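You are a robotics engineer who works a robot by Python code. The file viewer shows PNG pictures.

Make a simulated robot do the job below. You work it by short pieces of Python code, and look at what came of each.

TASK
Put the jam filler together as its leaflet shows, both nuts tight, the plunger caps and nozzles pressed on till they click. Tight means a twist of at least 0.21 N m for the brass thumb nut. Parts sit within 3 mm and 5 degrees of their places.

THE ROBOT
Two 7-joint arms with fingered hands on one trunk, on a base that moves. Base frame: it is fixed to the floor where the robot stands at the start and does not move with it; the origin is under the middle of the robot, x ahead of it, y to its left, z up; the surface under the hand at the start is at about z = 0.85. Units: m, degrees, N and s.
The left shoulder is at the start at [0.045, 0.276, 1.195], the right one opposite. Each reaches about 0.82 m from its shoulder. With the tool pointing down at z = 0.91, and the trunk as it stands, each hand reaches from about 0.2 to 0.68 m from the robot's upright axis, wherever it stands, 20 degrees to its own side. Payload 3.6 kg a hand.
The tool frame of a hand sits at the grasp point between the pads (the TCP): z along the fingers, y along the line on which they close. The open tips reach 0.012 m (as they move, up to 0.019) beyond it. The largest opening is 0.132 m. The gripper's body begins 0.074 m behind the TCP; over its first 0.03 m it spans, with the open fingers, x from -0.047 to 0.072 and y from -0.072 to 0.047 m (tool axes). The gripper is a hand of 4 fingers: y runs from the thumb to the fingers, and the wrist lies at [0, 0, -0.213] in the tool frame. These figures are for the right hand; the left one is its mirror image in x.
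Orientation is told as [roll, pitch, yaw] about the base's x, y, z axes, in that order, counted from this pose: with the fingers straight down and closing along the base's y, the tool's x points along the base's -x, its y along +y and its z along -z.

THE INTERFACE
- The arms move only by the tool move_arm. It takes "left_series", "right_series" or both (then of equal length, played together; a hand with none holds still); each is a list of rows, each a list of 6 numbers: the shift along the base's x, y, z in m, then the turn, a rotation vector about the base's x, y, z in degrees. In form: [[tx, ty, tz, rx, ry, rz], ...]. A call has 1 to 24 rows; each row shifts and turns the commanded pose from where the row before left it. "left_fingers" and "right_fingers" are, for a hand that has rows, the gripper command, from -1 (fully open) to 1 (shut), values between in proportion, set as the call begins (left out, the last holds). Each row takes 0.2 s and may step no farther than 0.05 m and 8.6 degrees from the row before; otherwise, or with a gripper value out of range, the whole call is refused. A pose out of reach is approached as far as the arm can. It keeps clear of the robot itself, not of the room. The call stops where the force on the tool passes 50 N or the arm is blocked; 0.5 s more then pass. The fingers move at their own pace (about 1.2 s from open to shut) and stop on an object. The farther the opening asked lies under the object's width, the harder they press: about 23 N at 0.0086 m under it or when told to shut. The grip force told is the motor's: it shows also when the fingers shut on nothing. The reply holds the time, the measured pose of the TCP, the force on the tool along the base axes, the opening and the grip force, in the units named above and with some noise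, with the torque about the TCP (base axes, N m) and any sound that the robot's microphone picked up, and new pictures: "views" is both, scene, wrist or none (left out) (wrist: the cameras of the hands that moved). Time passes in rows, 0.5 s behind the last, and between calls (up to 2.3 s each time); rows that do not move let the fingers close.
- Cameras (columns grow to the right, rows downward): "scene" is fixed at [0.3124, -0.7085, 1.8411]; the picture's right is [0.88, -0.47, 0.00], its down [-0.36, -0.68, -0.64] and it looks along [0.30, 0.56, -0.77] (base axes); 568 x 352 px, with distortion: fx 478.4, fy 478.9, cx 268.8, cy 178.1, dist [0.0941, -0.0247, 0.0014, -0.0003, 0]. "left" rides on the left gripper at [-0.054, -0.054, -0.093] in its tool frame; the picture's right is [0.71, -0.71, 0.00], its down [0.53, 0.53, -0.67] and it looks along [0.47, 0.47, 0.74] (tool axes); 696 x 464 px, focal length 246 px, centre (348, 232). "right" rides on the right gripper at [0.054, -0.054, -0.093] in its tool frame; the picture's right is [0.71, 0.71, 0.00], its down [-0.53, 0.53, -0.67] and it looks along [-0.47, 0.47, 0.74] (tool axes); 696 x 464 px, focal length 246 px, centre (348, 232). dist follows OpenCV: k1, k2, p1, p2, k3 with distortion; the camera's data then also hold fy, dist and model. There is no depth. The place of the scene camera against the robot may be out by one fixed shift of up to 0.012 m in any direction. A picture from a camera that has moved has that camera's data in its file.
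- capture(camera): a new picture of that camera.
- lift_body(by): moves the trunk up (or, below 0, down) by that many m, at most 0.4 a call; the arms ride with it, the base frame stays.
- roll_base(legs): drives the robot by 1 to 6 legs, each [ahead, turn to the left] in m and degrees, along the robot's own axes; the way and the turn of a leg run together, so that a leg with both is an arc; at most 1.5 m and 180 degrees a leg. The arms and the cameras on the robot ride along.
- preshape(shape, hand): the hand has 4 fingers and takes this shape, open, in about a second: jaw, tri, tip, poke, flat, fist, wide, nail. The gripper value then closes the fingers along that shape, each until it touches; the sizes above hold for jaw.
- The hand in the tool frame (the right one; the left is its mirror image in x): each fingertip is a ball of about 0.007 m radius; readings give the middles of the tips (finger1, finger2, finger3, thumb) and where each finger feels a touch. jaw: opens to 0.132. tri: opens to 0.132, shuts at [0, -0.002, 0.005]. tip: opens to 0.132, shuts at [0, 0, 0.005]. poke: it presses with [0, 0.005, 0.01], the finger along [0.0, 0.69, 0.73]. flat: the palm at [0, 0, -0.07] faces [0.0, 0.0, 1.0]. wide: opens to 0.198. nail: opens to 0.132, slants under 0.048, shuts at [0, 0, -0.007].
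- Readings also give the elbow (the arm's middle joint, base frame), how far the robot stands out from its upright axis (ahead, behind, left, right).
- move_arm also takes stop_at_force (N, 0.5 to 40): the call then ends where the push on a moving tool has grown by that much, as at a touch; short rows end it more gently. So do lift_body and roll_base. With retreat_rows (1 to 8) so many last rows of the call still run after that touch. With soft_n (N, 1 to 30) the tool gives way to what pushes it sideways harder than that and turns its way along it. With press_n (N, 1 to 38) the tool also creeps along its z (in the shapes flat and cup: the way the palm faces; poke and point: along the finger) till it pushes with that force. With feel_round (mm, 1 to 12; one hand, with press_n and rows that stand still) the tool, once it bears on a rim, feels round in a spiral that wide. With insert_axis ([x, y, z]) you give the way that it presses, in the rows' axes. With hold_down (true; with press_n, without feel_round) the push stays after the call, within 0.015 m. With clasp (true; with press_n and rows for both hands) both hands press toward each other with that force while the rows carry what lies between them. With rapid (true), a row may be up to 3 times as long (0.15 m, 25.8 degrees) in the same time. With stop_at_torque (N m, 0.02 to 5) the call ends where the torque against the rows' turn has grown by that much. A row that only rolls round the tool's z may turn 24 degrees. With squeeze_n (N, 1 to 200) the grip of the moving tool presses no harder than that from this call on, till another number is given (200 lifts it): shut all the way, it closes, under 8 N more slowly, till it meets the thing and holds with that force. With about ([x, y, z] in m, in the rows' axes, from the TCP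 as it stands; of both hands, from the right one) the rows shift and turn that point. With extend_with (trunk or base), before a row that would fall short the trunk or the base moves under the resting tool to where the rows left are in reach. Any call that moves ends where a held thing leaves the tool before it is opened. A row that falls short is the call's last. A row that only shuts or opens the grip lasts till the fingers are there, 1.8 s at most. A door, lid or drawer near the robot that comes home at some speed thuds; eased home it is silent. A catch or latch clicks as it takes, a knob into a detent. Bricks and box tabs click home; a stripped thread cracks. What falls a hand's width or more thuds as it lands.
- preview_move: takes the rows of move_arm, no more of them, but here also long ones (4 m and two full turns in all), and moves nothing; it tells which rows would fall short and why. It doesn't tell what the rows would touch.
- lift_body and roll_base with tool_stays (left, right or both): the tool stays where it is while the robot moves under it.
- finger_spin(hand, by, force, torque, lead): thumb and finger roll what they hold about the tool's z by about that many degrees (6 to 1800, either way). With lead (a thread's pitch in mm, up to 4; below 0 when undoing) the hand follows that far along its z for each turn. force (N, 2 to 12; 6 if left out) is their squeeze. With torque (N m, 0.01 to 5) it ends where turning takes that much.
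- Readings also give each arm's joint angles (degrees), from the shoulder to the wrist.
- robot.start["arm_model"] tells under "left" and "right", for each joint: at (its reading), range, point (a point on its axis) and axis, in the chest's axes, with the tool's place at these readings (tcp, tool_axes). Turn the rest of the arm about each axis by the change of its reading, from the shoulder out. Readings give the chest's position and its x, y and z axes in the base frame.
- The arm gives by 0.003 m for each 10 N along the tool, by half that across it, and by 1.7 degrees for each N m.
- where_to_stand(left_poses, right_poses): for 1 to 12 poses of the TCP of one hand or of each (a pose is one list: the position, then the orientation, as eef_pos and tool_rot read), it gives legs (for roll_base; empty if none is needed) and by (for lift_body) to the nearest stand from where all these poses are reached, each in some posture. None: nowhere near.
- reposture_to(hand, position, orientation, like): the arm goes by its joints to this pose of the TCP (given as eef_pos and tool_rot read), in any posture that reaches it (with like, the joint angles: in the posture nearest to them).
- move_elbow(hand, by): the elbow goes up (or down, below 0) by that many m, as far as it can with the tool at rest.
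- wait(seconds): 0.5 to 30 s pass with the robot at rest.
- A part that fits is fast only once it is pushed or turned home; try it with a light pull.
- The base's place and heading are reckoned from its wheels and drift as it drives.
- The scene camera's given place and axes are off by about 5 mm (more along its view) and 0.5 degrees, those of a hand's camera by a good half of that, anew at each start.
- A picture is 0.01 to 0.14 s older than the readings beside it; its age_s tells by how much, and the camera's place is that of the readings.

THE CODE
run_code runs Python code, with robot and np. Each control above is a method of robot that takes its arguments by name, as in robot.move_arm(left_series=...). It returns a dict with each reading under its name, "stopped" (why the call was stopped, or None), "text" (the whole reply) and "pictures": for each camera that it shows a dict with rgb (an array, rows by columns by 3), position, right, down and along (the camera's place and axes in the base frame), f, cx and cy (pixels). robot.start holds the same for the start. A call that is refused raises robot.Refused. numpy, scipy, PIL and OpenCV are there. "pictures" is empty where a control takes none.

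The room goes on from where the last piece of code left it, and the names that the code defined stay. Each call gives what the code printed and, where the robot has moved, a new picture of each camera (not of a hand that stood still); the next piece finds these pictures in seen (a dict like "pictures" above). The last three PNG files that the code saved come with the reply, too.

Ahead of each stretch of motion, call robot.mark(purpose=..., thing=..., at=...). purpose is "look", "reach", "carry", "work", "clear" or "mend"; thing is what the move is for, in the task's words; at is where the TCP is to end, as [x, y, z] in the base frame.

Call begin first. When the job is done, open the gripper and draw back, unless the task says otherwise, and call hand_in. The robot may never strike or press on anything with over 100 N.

Request:
begin()

```text
The code runs in /workdir/runs/start0.
clock: 0.0
left_eef_pos: [0.4158, 0.0517, 1.1081]
left_tool_rot: [0.1, 0.0, 0.0]
left_ft_force: [0.3, -0.1, 0.9]
left_moment: [-0.02, 0.02, -0.01]
left_gripper_width: 0.132
left_grip_force: 0.0
left_shape: jaw
left_fingertips: [[-0.0728, 0.0002, 0.0048], [0.0003, 0.0728, 0.0055], [0.0731, 0.0002, 0.0049], [0.0002, -0.073, 0.0057]]
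left_joint angles: [98.2, 34.8, -63.6, 94.2, -77.5, 100.7, -8.2]
left_elbow: [0.3481, 0.3275, 1.2634]
right_eef_pos: [0.4375, -0.4087, 1.1111]
right_tool_rot: [0.0, 0.1, 0.0]
right_ft_force: [-0.3, -0.1, 0.8]
right_moment: [0.0, 0.01, -0.02]
right_gripper_width: 0.132
right_grip_force: 0.0
right_shape: jaw
right_fingertips: [[0.0717, 0.0007, 0.0059], [-0.0006, 0.0724, 0.0048], [-0.072, 0.0002, 0.0049], [-0.0006, -0.0722, 0.0052]]
right_joint angles: [70.9, 80.9, -45.1, 98.3, -80.1, 107.9, 126.1]
right_elbow: [0.1987, -0.5465, 1.2343]
trunk travel left (down, up): [-0.45, 0.226]
robot x, y, heading: [0.0001, 0.0024, -0.1]
stands out: [0.518, 0.254, 0.386, 0.613]
chest position: [0.0064, 0.0006, 1.173]
chest axes: [[0.9998, 0.0, -0.0218], [0.0, 1.0, 0.0], [0.0218, 0.0, 0.9998]]
at 0 s; pictures: scene, right, left
```

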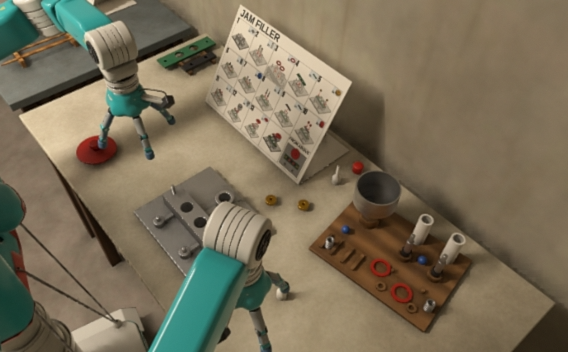

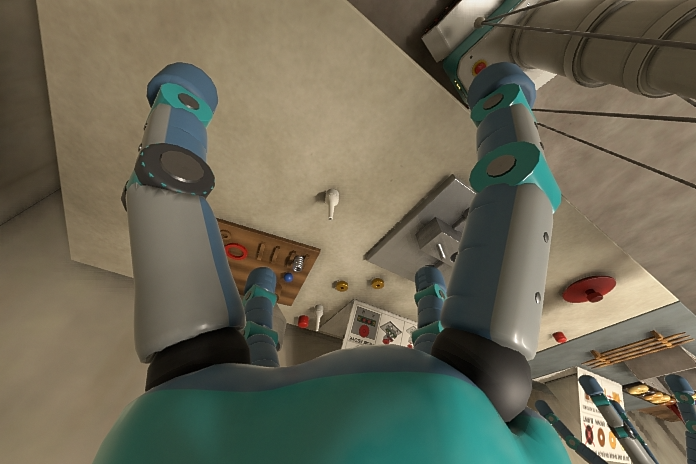

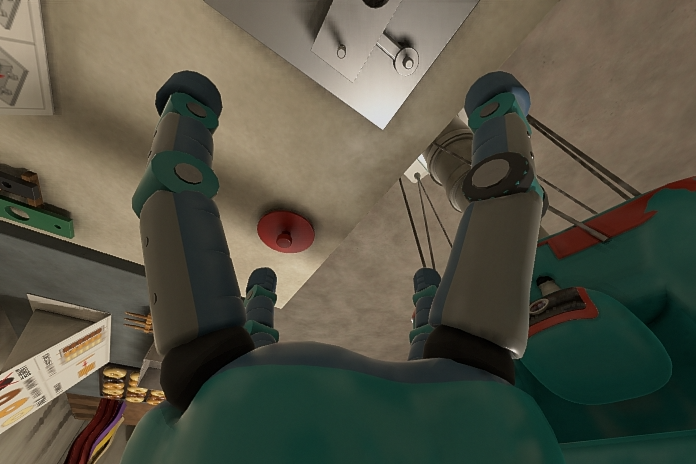

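```python
from PIL import Image
import cv2, json
print(robot.start.keys())
print({k:(v if k!='rgb' else v.shape) for k,v in robot.start['pictures']['scene'].items()})
print({k:(v if k!='rgb' else v.shape) for k,v in robot.start['pictures']['left'].items()})
print(robot.start['arm_model'])
def crop(pic,box,s,name):
    im=Image.fromarray(pic['rgb'] if isinstance(pic,dict) else pic).crop(box)
    im=im.resize((int(im.width*s),int(im.height*s)),Image.LANCZOS); im.save(name); return im
ims=[robot.capture(camera='scene') for i in range(8)]
print(ims[0].keys())
```

```text
dict_keys(['stopped', 'text', 'clock', 'left_eef_pos', 'left_tool_rot', 'left_ft_force', 'left_moment', 'left_gripper_width', 'left_grip_force', 'left_shape', 'left_fingertips', 'left_joint angles', 'left_elbow', 'right_eef_pos', 'right_tool_rot', 'right_ft_force', 'right_moment', 'right_gripper_width', 'right_grip_force', 'right_shape', 'right_fingertips', 'right_joint angles', 'right_elbow', 'trunk travel left (down, up)', 'robot x, y, heading', 'stands out', 'chest position', 'chest axes', 'pictures', 'arm_model'])
{'position': array([ 0.3124, -0.7085,  1.8411]), 'right': array([ 0.8843, -0.4668,  0.    ]), 'down': array([-0.3602, -0.6824, -0.636 ]), 'along': array([ 0.2969,  0.5625, -0.7717]), 'f': 478.4, 'cx': 268.8, 'cy': 178.1, 'fy': 478.9, 'dist': array([ 0.0941, -0.0247,  0.0014, -0.0003,  0.    ]), 'model': 'radial', 'age_s': 0.044, 'rgb': (352, 568, 3)}
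{'position': array([ 0.4686, -0.0034,  1.2013]), 'right': array([-0.7078, -0.7064,  0.0014]), 'down': array([-0.525 ,  0.5273,  0.668 ]), 'along': array([-0.4727,  0.472 , -0.7441]), 'f': 246.4, 'cx': 348.0, 'cy': 232.0, 'age_s': 0.018, 'rgb': (464, 696, 3)}
{'left': {'at': [98.15, 34.8, -63.62, 94.16, -77.5, 100.68, -8.2], 'range': [[-66.0, 170.0], [-23.0, 147.0], [-147.0, 147.0], [2.0, 144.0], [-164.0, 164.0], [-115.0, 115.0], [-172.0, 172.0]], 'point': [[0.0189, 0.2146, 0.0015], [0.0388, 0.2759, 0.0234], [0.1271, 0.2992, 0.044], [0.3391, 0.3257, 0.0978], [0.3795, 0.2413, 0.122], [0.4062, 0.0508, 0.1589], [0.4074, 0.0508, 0.1039]], 'axis': [[0.0003, -0.9554, -0.2955], [-0.1426, -0.2925, 0.9456], [-0.9433, -0.2491, -0.2193], [0.261, -0.1482, -0.9539], [-0.1362, 0.9726, -0.1884], [0.9895, 0.1427, 0.0216], [-0.0219, 0.0001, 0.9998]], 'slides': [False, False, False, False, False, False, False], 'tcp': [0.4108, 0.0508, -0.0539], 'tool_axes': [[-0.9998, -0.0001, -0.0219], [-0.0001, 1.0, -0.0001], [0.0219, -0.0001, -0.9998]]}, 'right': {'at': [70.93, 80.88, -45.13, 98.29, -80.08, 107.94, 126.13], 'range': [[-66.0, 170.0], [-23.0, 147.0], [-147.0, 147.0], [2.0, 144.0], [-164.0, 164.0], [-115.0, 115.0], [-172.0, 172.0]], 'point': [[0.0189, -0.2145, 0.0015], [0.0379, -0.2786, 0.0144], [0.0771, -0.3627, 0.0263], [0.1928, -0.5464, 0.0642], [0.2785, -0.5188, 0.0992], [0.4277, -0.409, 0.1628], [0.4289, -0.409, 0.1078]], 'axis': [[-0.0003, -0.9553, 0.2956], [-0.3259, -0.2793, -0.9032], [0.4188, -0.8992, 0.127], [-0.367, -0.0397, 0.9294], [0.7616, 0.5609, 0.3247], [-0.5894, 0.8078, -0.0129], [0.0218, 0.0, -0.9998]], 'slides': [False, False, False, False, False, False, False], 'tcp': [0.4323, -0.409, -0.05], 'tool_axes': [[-0.9998, 0.0002, -0.0218], [0.0002, 1.0, 0.0], [0.0218, 0.0, -0.9998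]]}}
dict_keys(['stopped', 'text', 'taken', 'pictures'])
at 0 s; pictures: none, as the robot has not moved
```

```python
def avg(cam,n=8):
    ps=[robot.capture(camera=cam)['pictures'][cam] for i in range(n)]
    p=dict(ps[0]); p['rgb']=np.clip(np.mean([q['rgb'].astype(float) for q in ps],0),0,255).astype(np.uint8); return p
S0=avg('scene',16)
crop(S0,(195,0,365,190),6,'a.png')
crop(S0,(290,150,490,340),6,'b.png')
crop(S0,(60,20,330,310),4,'c.png')
```

```text
at 0 s; pictures: a.png, b.png, c.png
```

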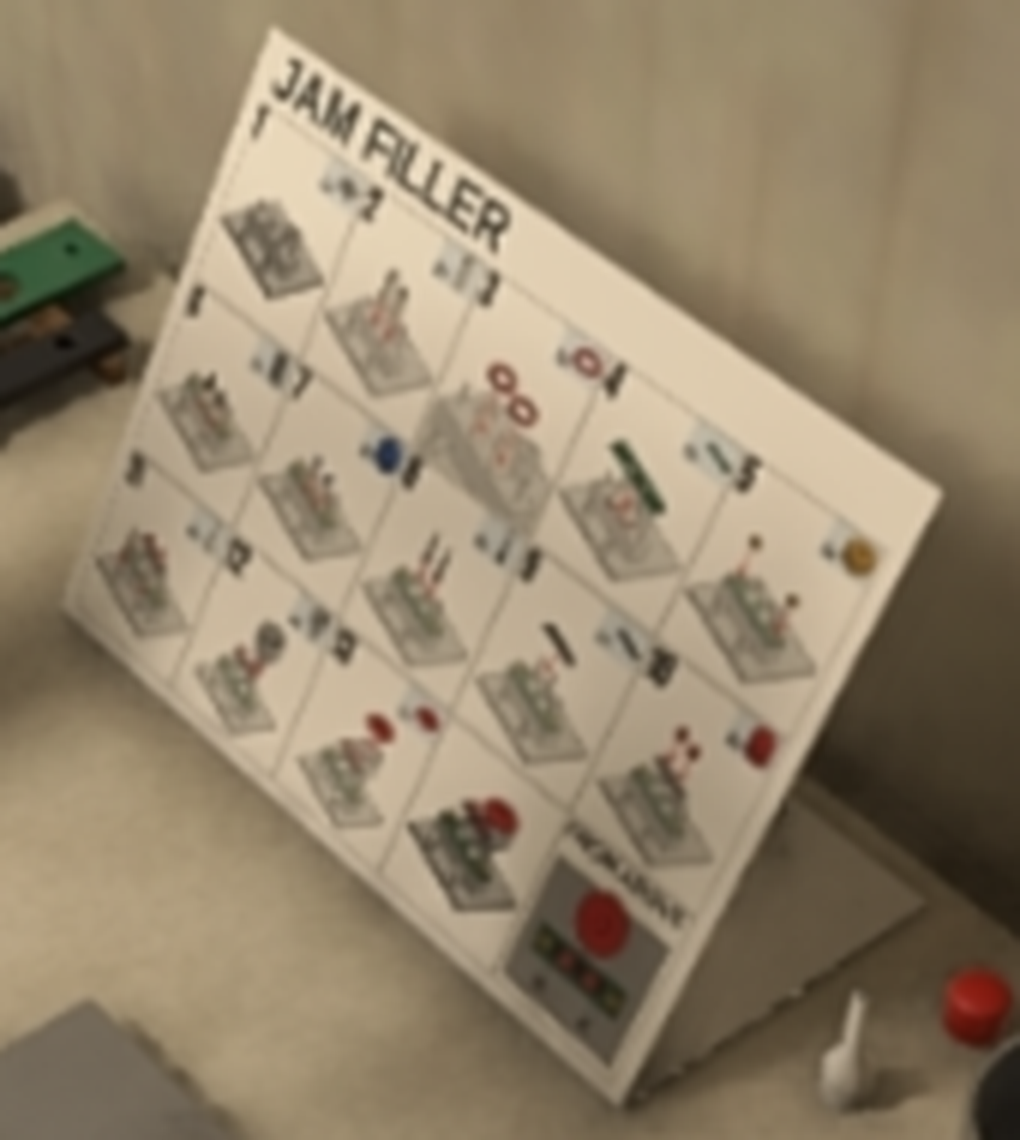

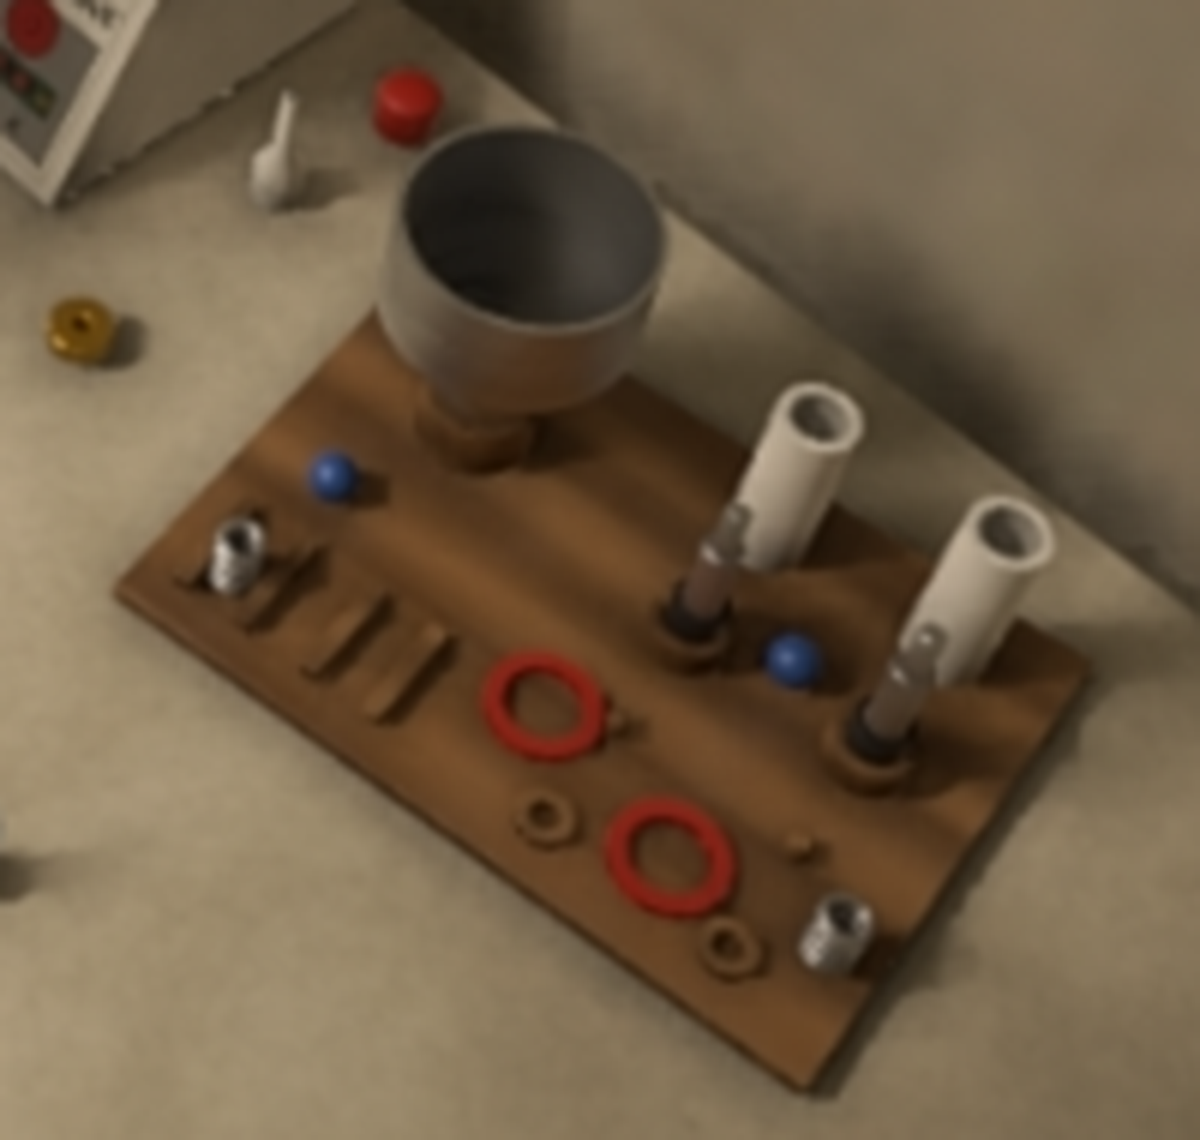

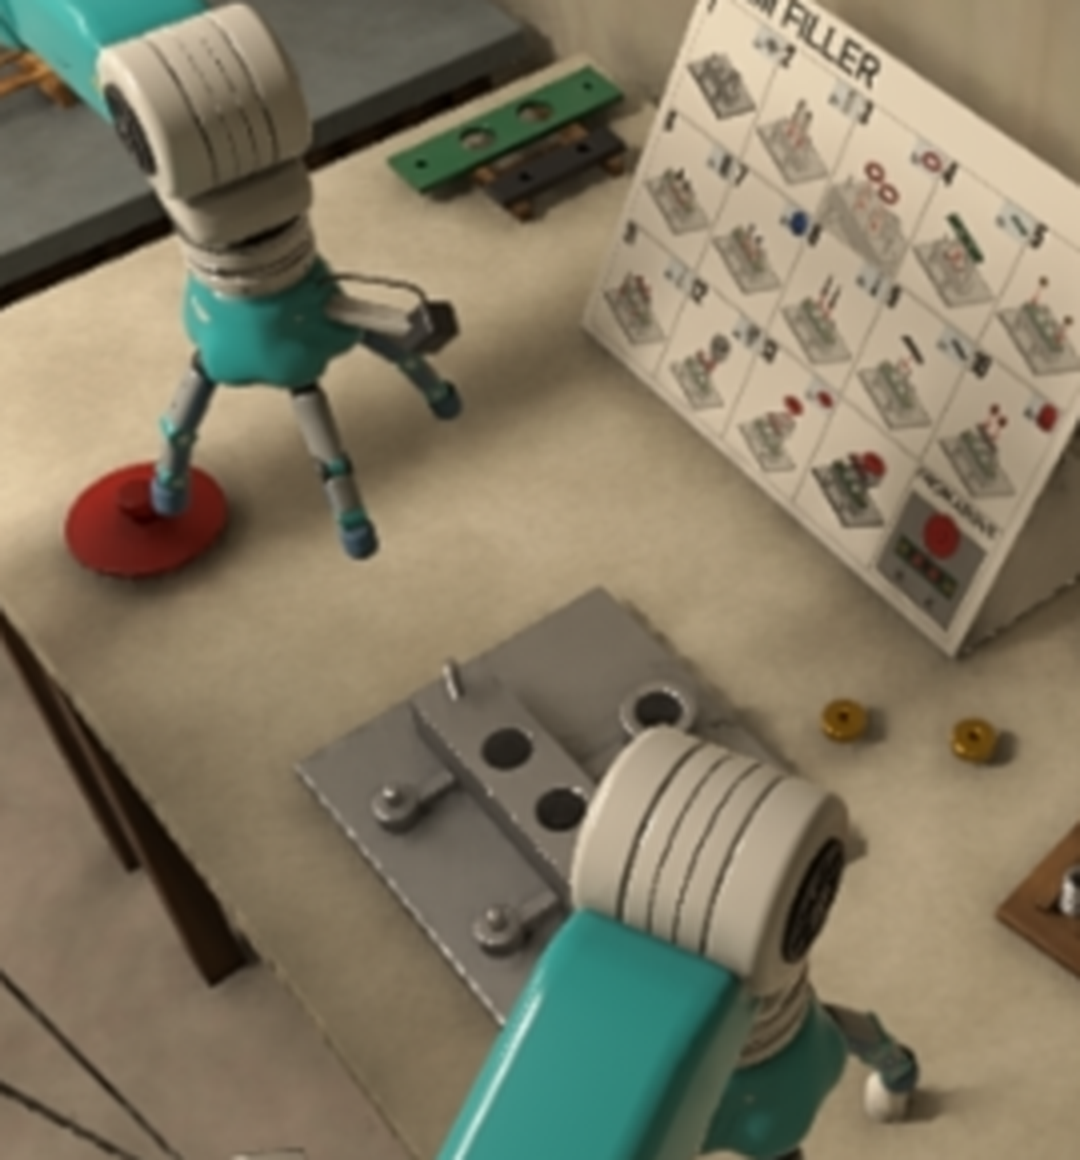

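```python
from scipy.spatial.transform import Rotation as Rot
np.set_printoptions(precision=4,suppress=True,linewidth=160)
def K(p): return np.array([[p['f'],0,p['cx']],[0,p.get('fy',p['f']),p['cy']],[0,0,1.]])
def Rc(p): return np.array([p['right'],p['down'],p['along']]).T
def ray(p,u,v):
    if 'dist' in p:
        x,y=cv2.undistortPoints(np.array([[[u,v]]],float),K(p),np.array(p['dist']))[0,0]
    else: x,y=(u-p['cx'])/p['f'],(v-p['cy'])/p['f']
    d=Rc(p)@np.array([x,y,1.]); return np.array(p['position']),d/np.linalg.norm(d)
def onz(p,u,v,z):
    o,d=ray(p,u,v); return o+d*(z-o[2])/d[2]
def proj(p,P):
    P=np.atleast_2d(P).astype(float); c=(P-p['position'])@Rc(p)
    x=c[:,0]/c[:,2]; y=c[:,1]/c[:,2]
    if 'dist' in p:
        k1,k2,p1,p2,k3=p['dist']; r2=x*x+y*y; rad=1+k1*r2+k2*r2*r2+k3*r2**3
        x,y=x*rad+2*p1*x*y+p2*(r2+2*x*x), y*rad+p1*(r2+2*y*y)+2*p2*x*y
    return np.stack([p['f']*x+p['cx'],p.get('fy',p['f'])*y+p['cy']],1)
def tri(obs):
    A=np.zeros((3,3));b=np.zeros(3)
    for p,u,v in obs:
        o,d=ray(p,u,v); M=np.eye(3)-np.outer(d,d); A+=M;b+=M@o
    P=np.linalg.solve(A,b)
    return P,[np.round(proj(p,P)[0]-[u,v],1).tolist() for p,u,v in obs]
L0=avg('left');R0=avg('right')
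for n,(u,v,z) in dict(leafBL=(206,101,.85),leafBR=(299,184,.85),plateA=(134,211,.86),plateB=(210,167,.86),nut1=(271,200,.86),nut2=(303,205,.86),noz1=(335,180,.86),noz2=(282,295,.86),cap=(358,168,.86),lid=(97,150,.86),green=(186,52,.87),black=(198,62,.87),trayA=(309,249,.86),trayB=(424,332,.86),trayC=(472,261,.86),hop=(369,222,.87),ring1=(381,268,.86),ring2=(402,293,.86),spr1=(328,246,.86),spr2=(429,308,.86),ball1=(346,230,.87),ball2=(422,260,.87),pl1=(406,255,.87),pl2=(436,276,.87),b1=(187,207,.89),b2=(200,222,.89),sock=(224,198,.89),tabA=(20,115,.85),tabB=(555,305,.85),tabC=(205,34,.85)).items():
    print(n,onz(S0,u,v,z))
print(tri([(S0,271,199),(R0,377,283)]),tri([(S0,303,204),(R0,341,285)]))
crop(R0,(200,160,620,360),3,'a.png')
crop(L0,(0,0,500,300),2.4,'b.png')
```

```text
leafBL [0.6662 0.3765 0.85  ]
leafBR [ 0.7552 -0.0415  0.85  ]
plateA [0.3428 0.0698 0.86  ]
plateB [0.5674 0.1153 0.86  ]
nut1 [ 0.661  -0.0602  0.86  ]
nut2 [ 0.7254 -0.112   0.86  ]
noz1 [ 0.8417 -0.0808  0.86  ]
noz2 [ 0.5601 -0.3014  0.86  ]
cap [ 0.919  -0.0744  0.86  ]
lid [0.3178 0.3169 0.86  ]
green [0.6961 0.608  0.87  ]
black [0.7108 0.5406 0.87  ]
trayA [ 0.6727 -0.2294  0.86  ]
trayB [ 0.7817 -0.508   0.86  ]
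trayC [ 0.9868 -0.4275  0.86  ]
hop [ 0.8372 -0.2368  0.87  ]
ring1 [ 0.7925 -0.348   0.86  ]
ring2 [ 0.7962 -0.4186  0.86  ]
spr1 [ 0.7168 -0.2432  0.86  ]
spr2 [ 0.8255 -0.4721  0.86  ]
ball1 [ 0.7749 -0.2303  0.87  ]
ball2 [ 0.8824 -0.3776  0.87  ]
pl1 [ 0.8585 -0.3507  0.87  ]
pl2 [ 0.8834 -0.4231  0.87  ]
b1 [ 0.4587 -0.0027  0.89  ]
b2 [ 0.4697 -0.0585  0.89  ]
sock [ 0.5498 -0.0199  0.89  ]
tabA [0.1605 0.5672 0.85  ]
tabB [ 1.0724 -0.5834  0.85  ]
tabC [0.8021 0.7013 0.85  ]
(array([ 0.6747, -0.0566,  0.8441]), [[4.0, 1.7], [4.6, 1.0]]) (array([ 0.7331, -0.1199,  0.8558]), [[4.1, 3.1], [5.0, 2.2]])
at 0 s; pictures: a.png, b.png
```

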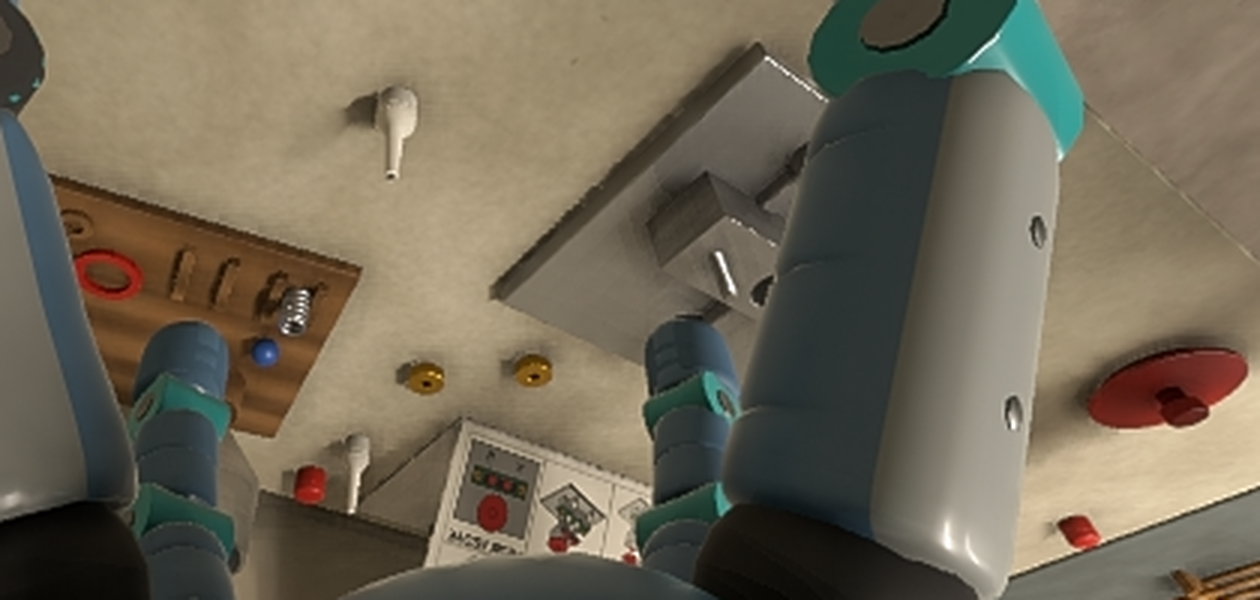

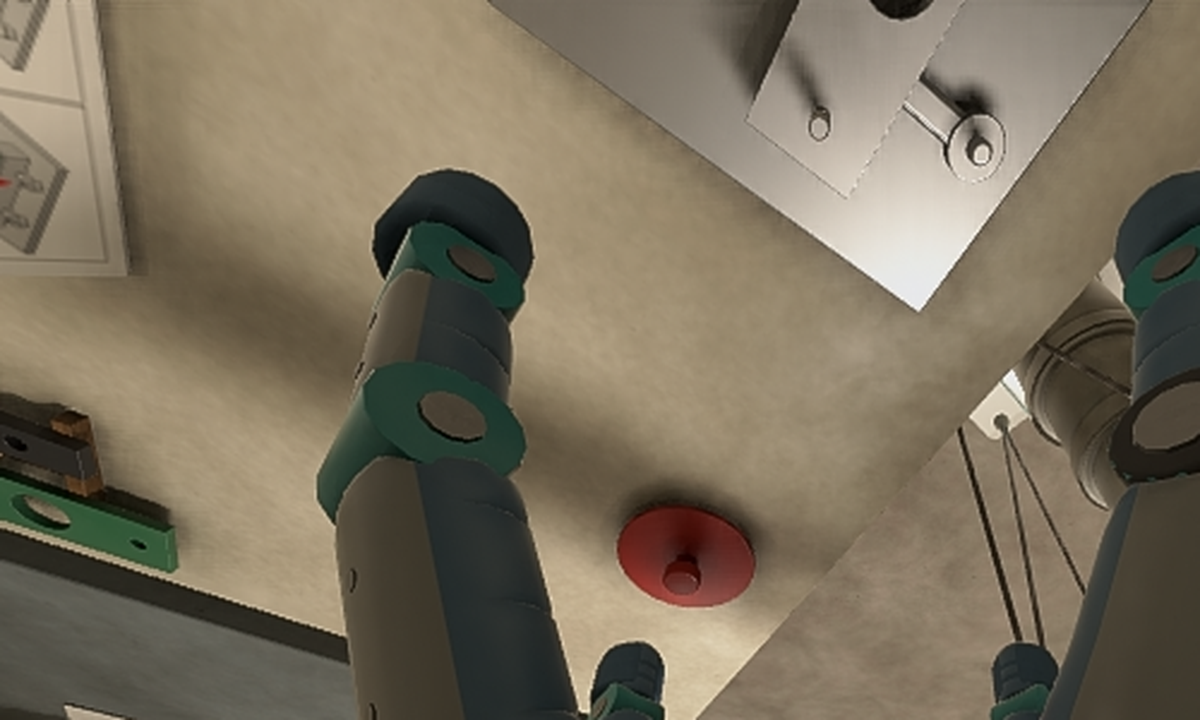

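```python
from scipy.optimize import least_squares
BL=onz(S0,205.7,100.8,.852);BR=onz(S0,298.7,184,.852)
ex=(BR-BL);W=np.linalg.norm(ex);ex/=W; back=np.cross([0,0,1],ex)
def f(x):
    up=np.cos(x[1])*np.array([0,0,1])+np.sin(x[1])*back
    return (proj(S0,[BL+up*x[0],BR+up*x[0]])-[[240.3,4.2],[351.7,81.8]]).ravel()
r=least_squares(f,[.3,.3]);print(r.x,r.fun,W,ex,back)
H=r.x[0];up=np.cos(r.x[1])*np.array([0,0,1])+np.sin(r.x[1])*back
LC=(BL+BR)/2+up*H/2; LN=np.cross(ex,up); print(LC,LN)
def rect(p,o,ex,ey,w,h,ppm):
    xs,ys=np.meshgrid(np.arange(int(w*ppm))/ppm,np.arange(int(h*ppm))/ppm)
    P=o+xs.reshape(-1,1)*ex+ys.reshape(-1,1)*ey
    uv=proj(p,P).astype(np.float32)
    behind=((P-p['position'])@p['along'])<0.01
    uv[behind]=-100
    return cv2.remap(p['rgb'],uv[:,0].reshape(xs.shape),uv[:,1].reshape(xs.shape),cv2.INTER_CUBIC)
Image.fromarray(rect(S0,BL+up*H,ex,-up,W,H,3200)).save('a.png')
im=rect(S0,np.array([1.15,.8,.85]),np.array([0,-1,0]),np.array([-1,0,0]),1.6,1.15,800)
for i in range(12):
    cv2.line(im,(0,int((.05+i*.1)*800)),(1280,int((.05+i*.1)*800)),(0,255,255),1); cv2.putText(im,'%.1f'%(1.1-i*.1),(2,int((.05+i*.1)*800)-2),0,.5,(255,255,0),1)
for i in range(16):
    cv2.line(im,(i*80,0),(i*80,920),(0,255,255),1); cv2.putText(im,'%.1f'%(.8-i*.1),(i*80+2,14),0,.5,(255,255,0),1)
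Image.fromarray(im).save('b.png')
for P in [[.92,-.40,.95],[.83,-.47,.88],[.92,-.07,.87],[.79,-.35,.87],[.66,-.06,.86]]:
    print(P,robot.where_to_stand(right_poses=[P+[0,0,0]])['text'])
print(robot.where_to_stand(left_poses=[[.7,.6,.87,0,0,0]])['text'])
```

```text
[0.303  0.5174] [-0.1412  0.2502  0.1087 -0.222 ] 0.4272599459083018 [ 0.2073 -0.9783 -0.    ] [ 0.9783  0.2073 -0.    ]
[0.7826 0.1821 0.9837] [-0.8502 -0.1801  0.4946]
[0.92, -0.4, 0.95] legs: [[0.0, -33.7], [0.2704, 0.0], [0.0, 93.7]]
by: 0.0
[0.83, -0.47, 0.88] legs: [[0.0, -33.7], [0.2704, 0.0], [0.0, 48.7]]
by: -0.1
[0.92, -0.07, 0.87] legs: [[0.0, -33.7], [0.2704, 0.0], [0.0, 93.7]]
by: 0.0
[0.79, -0.35, 0.87] legs: [[0.0, -33.7], [0.2704, 0.0], [0.0, 48.7]]
by: 0.0
[0.66, -0.06, 0.86] legs: [[0.0, 26.6], [0.1677, 0.0], [0.0, -26.6]]
by: -0.1
legs: [[0.0, 56.3], [0.2704, 0.0], [0.0, -71.3]]
by: 0.0
at 0 s; pictures: scene, a.png, b.png
```

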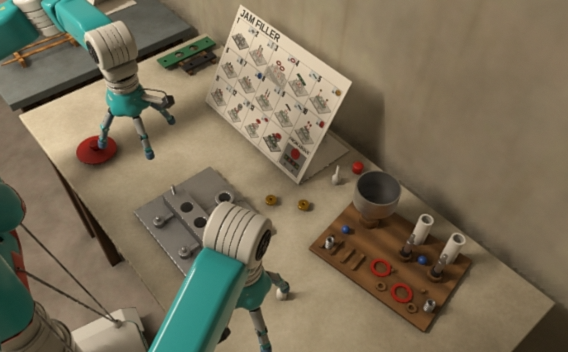

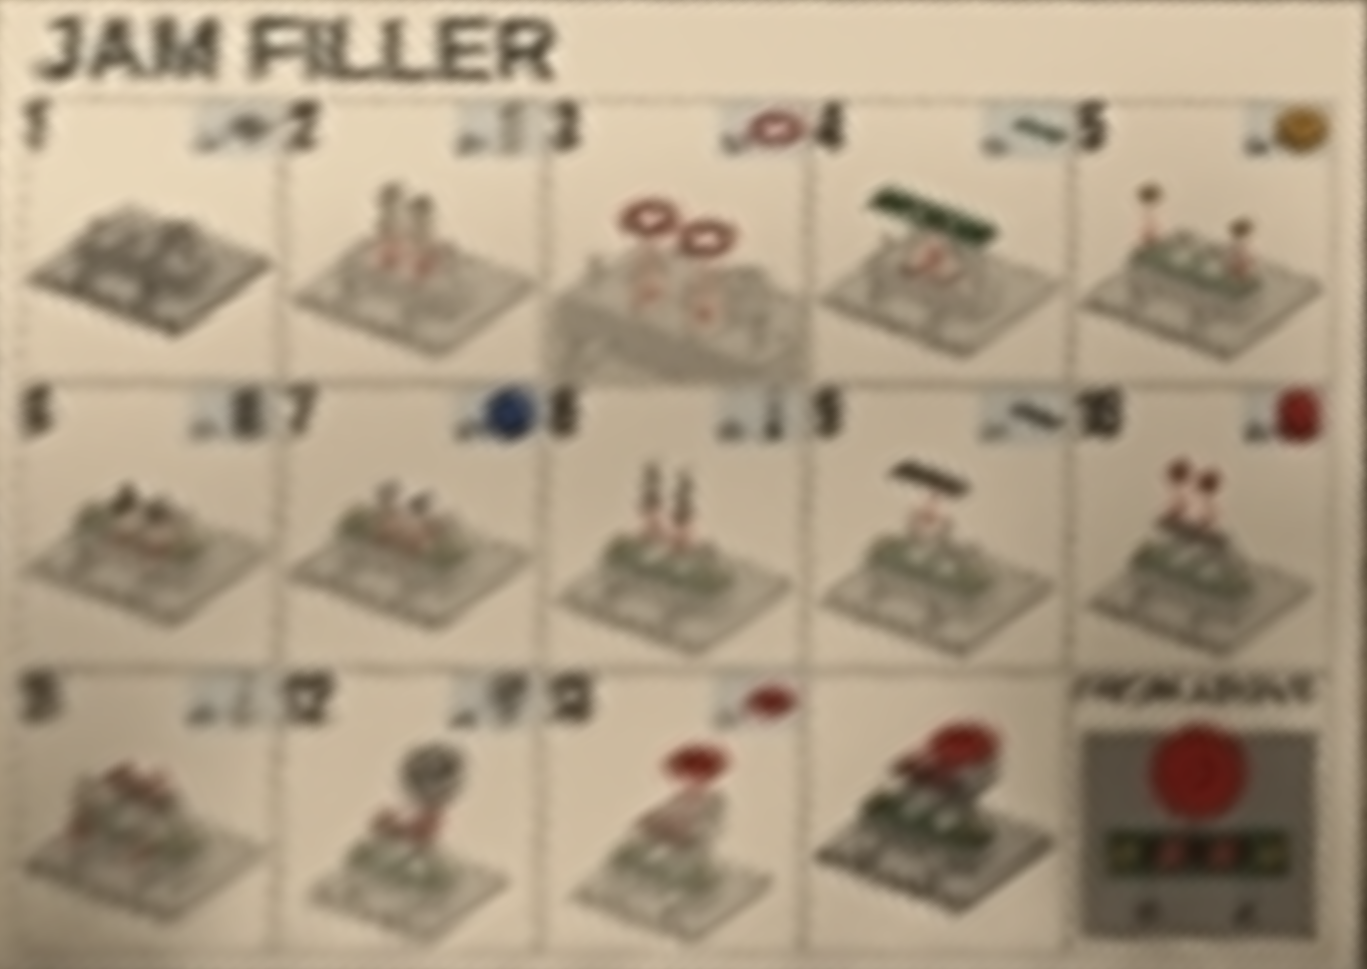

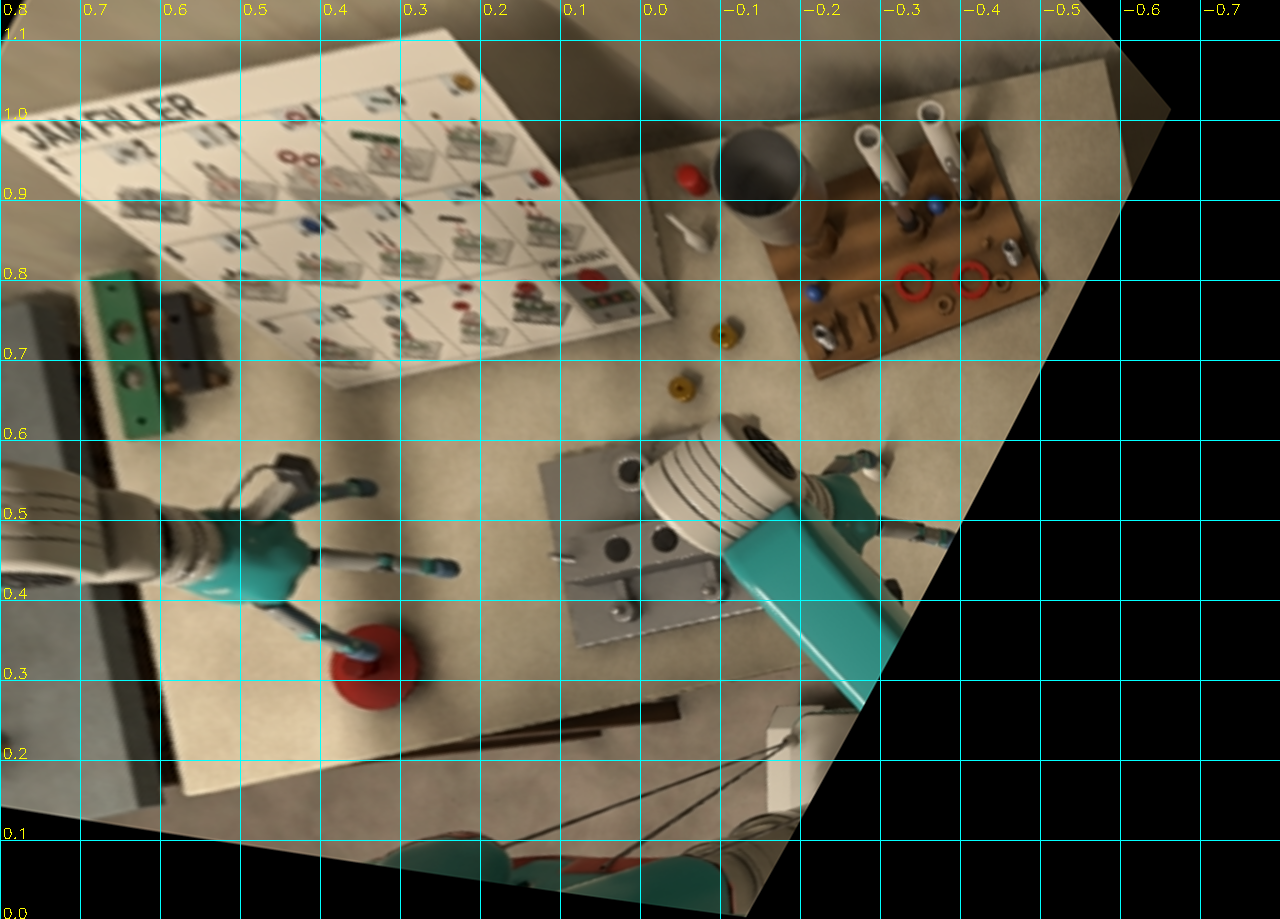

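```python
crop(S0,(0,150,220,352),5,'a.png')
crop(R0,(380,0,696,240),3.6,'b.png')
crop(L0,(380,100,696,464),3,'c.png')
for rows in ([[.2,0,-.15,0,0,0]],[[.3,0,-.15,0,0,0]],[[.4,0,-.15,0,0,0]],[[.5,0,-.15,0,0,0]]):
    print(robot.preview_move(right_series=rows)['text'])
print([m for m in dir(robot) if not m.startswith('_')])
```

```text
every row is in reach
right fingertips at the last pose, as now bent (base frame): [[0.565, -0.409, 0.958], [0.637, -0.337, 0.958], [0.709, -0.409, 0.958], [0.637, -0.482, 0.958]]
right hand would fall short: row 1 (row 1: the arm is stretched; short by 0.114 m and 0.0 degrees; no clear posture reaches the last pose from here; it does with the base 0.2 m ahead and 0.0 to the left; with extend_with the robot looks for a place from which the rows are in reach)
right fingertips at the last pose, as now bent (base frame): [[0.665, -0.409, 0.958], [0.737, -0.337, 0.958], [0.809, -0.409, 0.958], [0.737, -0.482, 0.958]]
right hand would fall short: row 1 (row 1: the arm is stretched; short by 0.218 m and 0.0 degrees; no clear posture reaches the last pose from here; it does with the base 0.3 m ahead and 0.0 to the left; with extend_with the robot looks for a place from which the rows are in reach)
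right fingertips at the last pose, as now bent (base frame): [[0.765, -0.409, 0.958], [0.837, -0.337, 0.958], [0.909, -0.409, 0.958], [0.837, -0.482, 0.958]]
right hand would fall short: row 1 (row 1: the arm is stretched; short by 0.319 m and 0.0 degrees; no clear posture reaches the last pose from here; it does with the base 0.45 m ahead and 0.0 to the left; with extend_with the robot looks for a place from which the rows are in reach)
right fingertips at the last pose, as now bent (base frame): [[0.865, -0.409, 0.958], [0.937, -0.337, 0.958], [1.009, -0.409, 0.958], [0.937, -0.482, 0.958]]
['Refused', 'start']
at 0 s; pictures: scene, a.png, b.png, c.png
```

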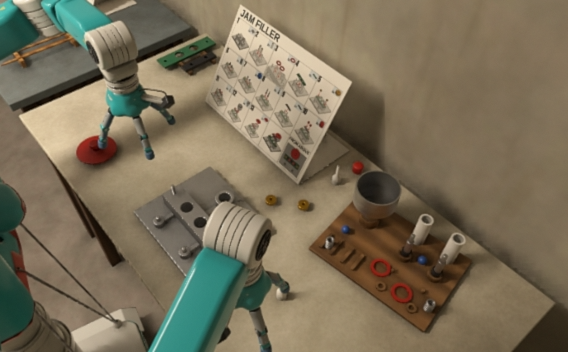

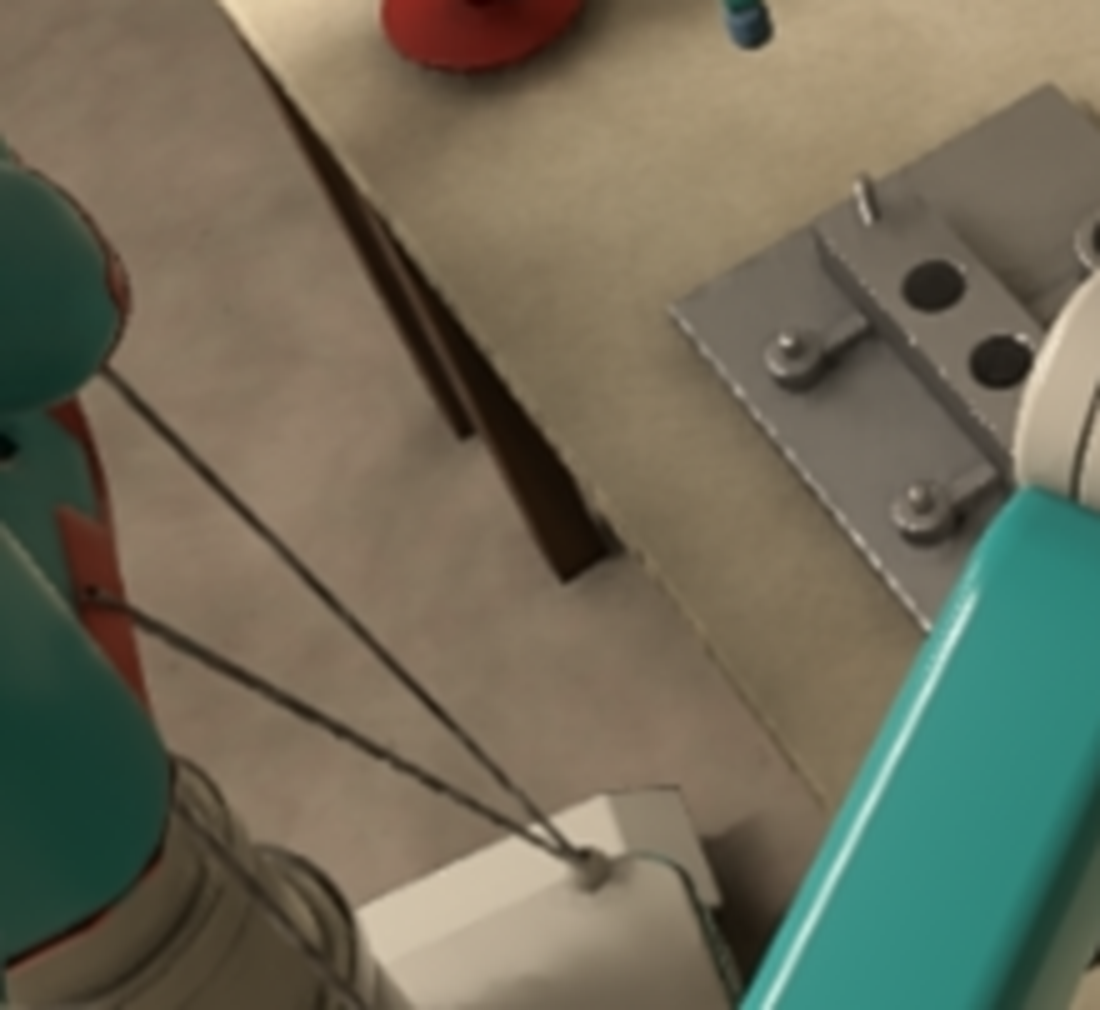

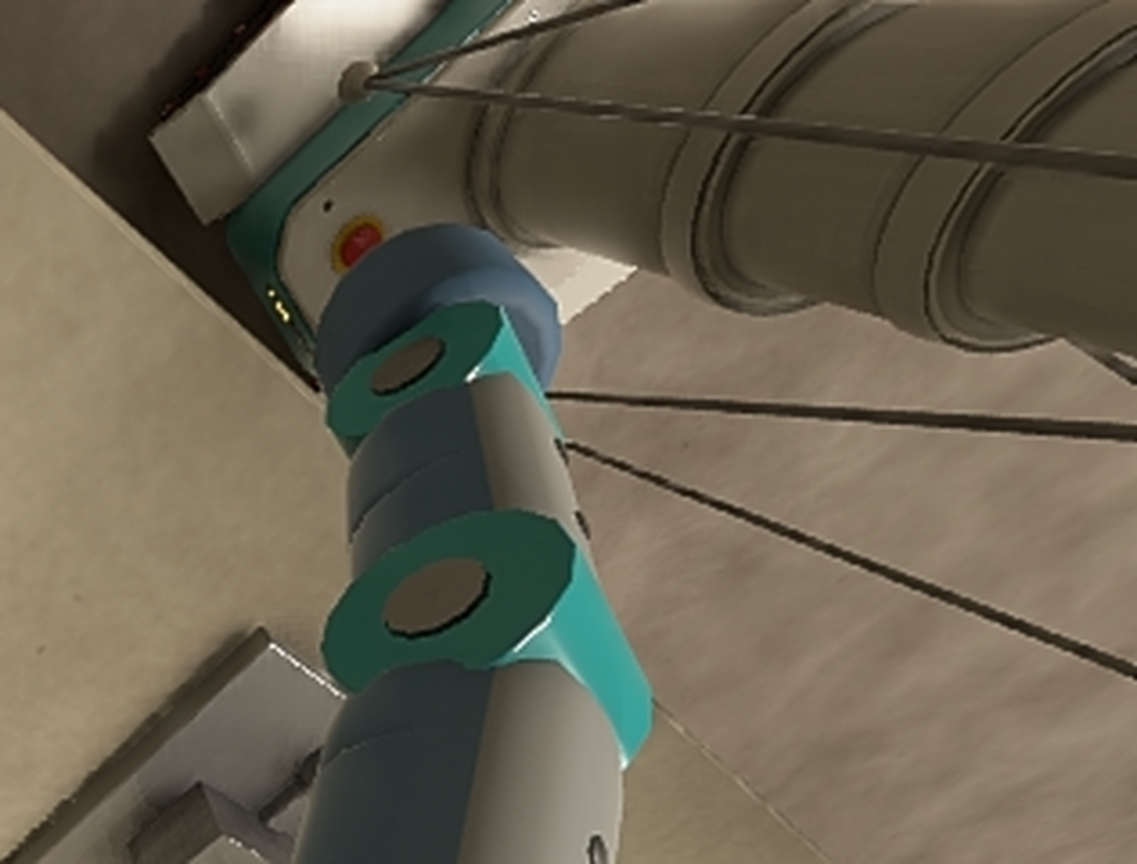

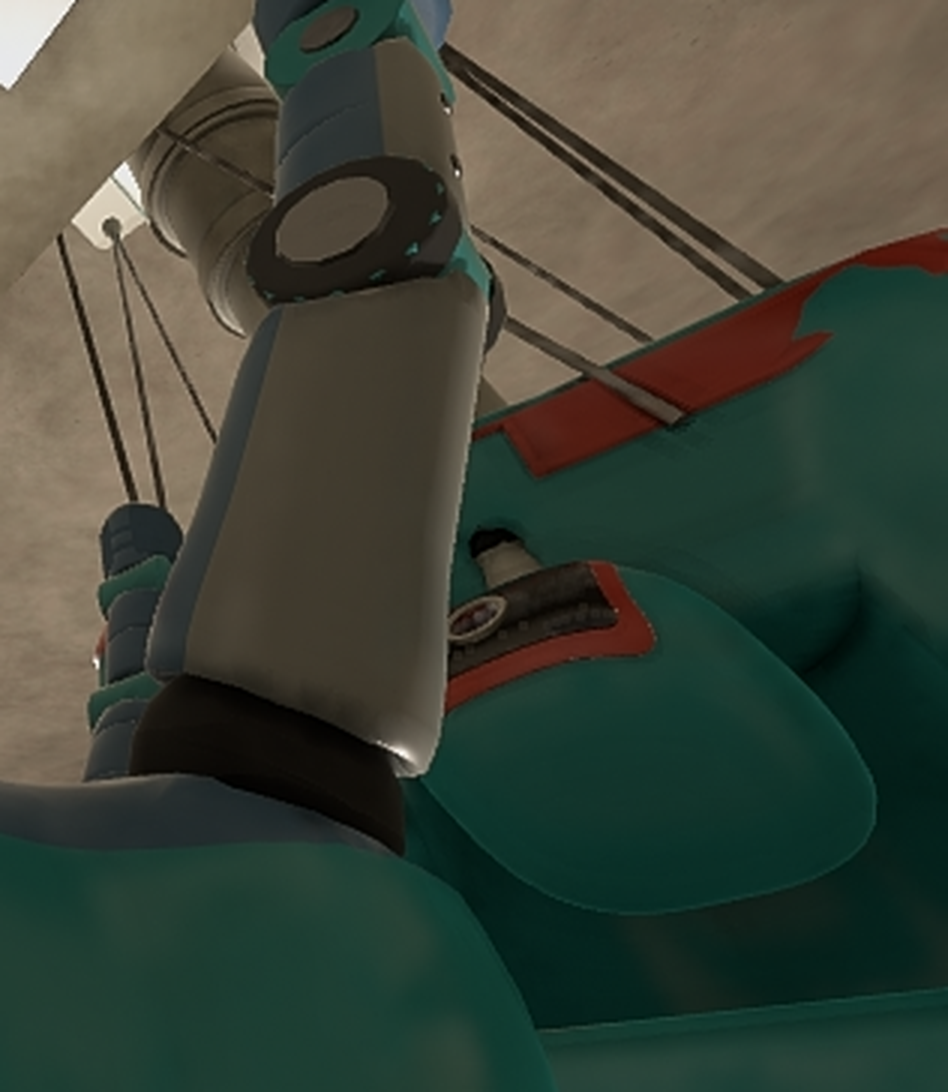

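```python
def tri_rays(rs):
    A=np.zeros((3,3));b=np.zeros(3)
    for o,d in rs:
        M=np.eye(3)-np.outer(d,d); A+=M;b+=M@o
    P=np.linalg.solve(A,b); return P,[np.linalg.norm(np.cross(P-o,d)).round(4) for o,d in rs]
m=np.array([1,-1,1]);o,d=ray(R0,479.4,22.2)
print('anchor',tri_rays([ray(S0,118,324),(o*m,d*m)]))
print('top',tri([(S0,18,268.5),(L0,606.7,239.3)]))
o,d=ray(R0,380+150/3.6,135/3.6)
print('corner',tri_rays([ray(S0,143,331),(o*m,d*m)]))
for u,v in [(380+660/3.6,275/3.6),(380+860/3.6,325/3.6),(380+1100/3.6,345/3.6),(380+980/3.6,350/3.6)]:
    o,d=ray(R0,u,v); s=-(o[:2]@d[:2])/(d[:2]@d[:2]); P=o+s*d; print('col',P,np.linalg.norm(P[:2]))
for u,v in [(380+145/3,100+200/3),(380+215/3,100+310/3)]:
    o,d=ray(L0,u,v); s=-(o[:2]@d[:2])/(d[:2]@d[:2]); P=o+s*d; print('colL',P,np.linalg.norm(P[:2]))
print('leg',onz(S0,113,266,0),onz(S0,122,260,0),onz(S0,93,237,0))
print('edge',[onz(S0,u,v,.85) for u,v in [(20,115),(44,150),(165,311)]])
print('edgeR',[onz(R0,u,v,.85) for u,v in [(380,30.5),(468,108),(561,194),(37,10),(70,260),(678,299),(340,0)]])
print('edgeL',[onz(L0,u,v,.85) for u,v in [(289,299),(466,108),(0,220),(143,264)]])
print('cap2',onz(R0,560,337,.86))
```

```text
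anchor (array([0.143 , 0.1531, 0.2088]), [np.float64(0.0263), np.float64(0.0263)])
top (array([ 0.1066, -0.0729,  0.9951]), [[3.3, 2.1], [-1.1, 5.9]])
corner (array([ 0.2289,  0.199 , -0.0397]), [np.float64(0.0038), np.float64(0.0038)])
col [0.0667 0.0419 0.4299] 0.07882666964740165
col [0.0624 0.0399 0.6068] 0.07405311434462383
col [0.0465 0.0317 0.7267] 0.05632335667481271
col [0.0588 0.0382 0.6799] 0.07008179730339274
colL [0.0142 0.0786 0.4598] 0.07991564486834396
colL [0.0112 0.0698 0.6718] 0.07064336920689275
leg [0.2033 0.5144 0.    ] [0.2451 0.5247 0.    ] [0.1666 0.6994 0.    ]
edge [array([0.1605, 0.5672, 0.85  ]), array([0.1912, 0.3935, 0.85  ]), array([ 0.3214, -0.2103,  0.85  ])]
edgeR [array([ 0.37  , -0.4253,  0.85  ]), array([ 0.339 , -0.2812,  0.85  ]), array([ 0.2921, -0.0429,  0.85  ]), array([ 0.6174, -0.6972,  0.85  ]), array([ 1.0872, -0.6033,  0.85  ]), array([0.1756, 0.5229, 0.85  ]), array([ 0.3836, -0.4739,  0.85  ])]
edgeL [array([0.1902, 0.4863, 0.85  ]), array([ 0.2905, -0.0462,  0.85  ]), array([0.7179, 0.6481, 0.85  ]), array([0.4942, 0.5985, 0.85  ])]
cap2 [0.4507 0.5162 0.86  ]
at 0 s; pictures: none, as the robot has not moved
```

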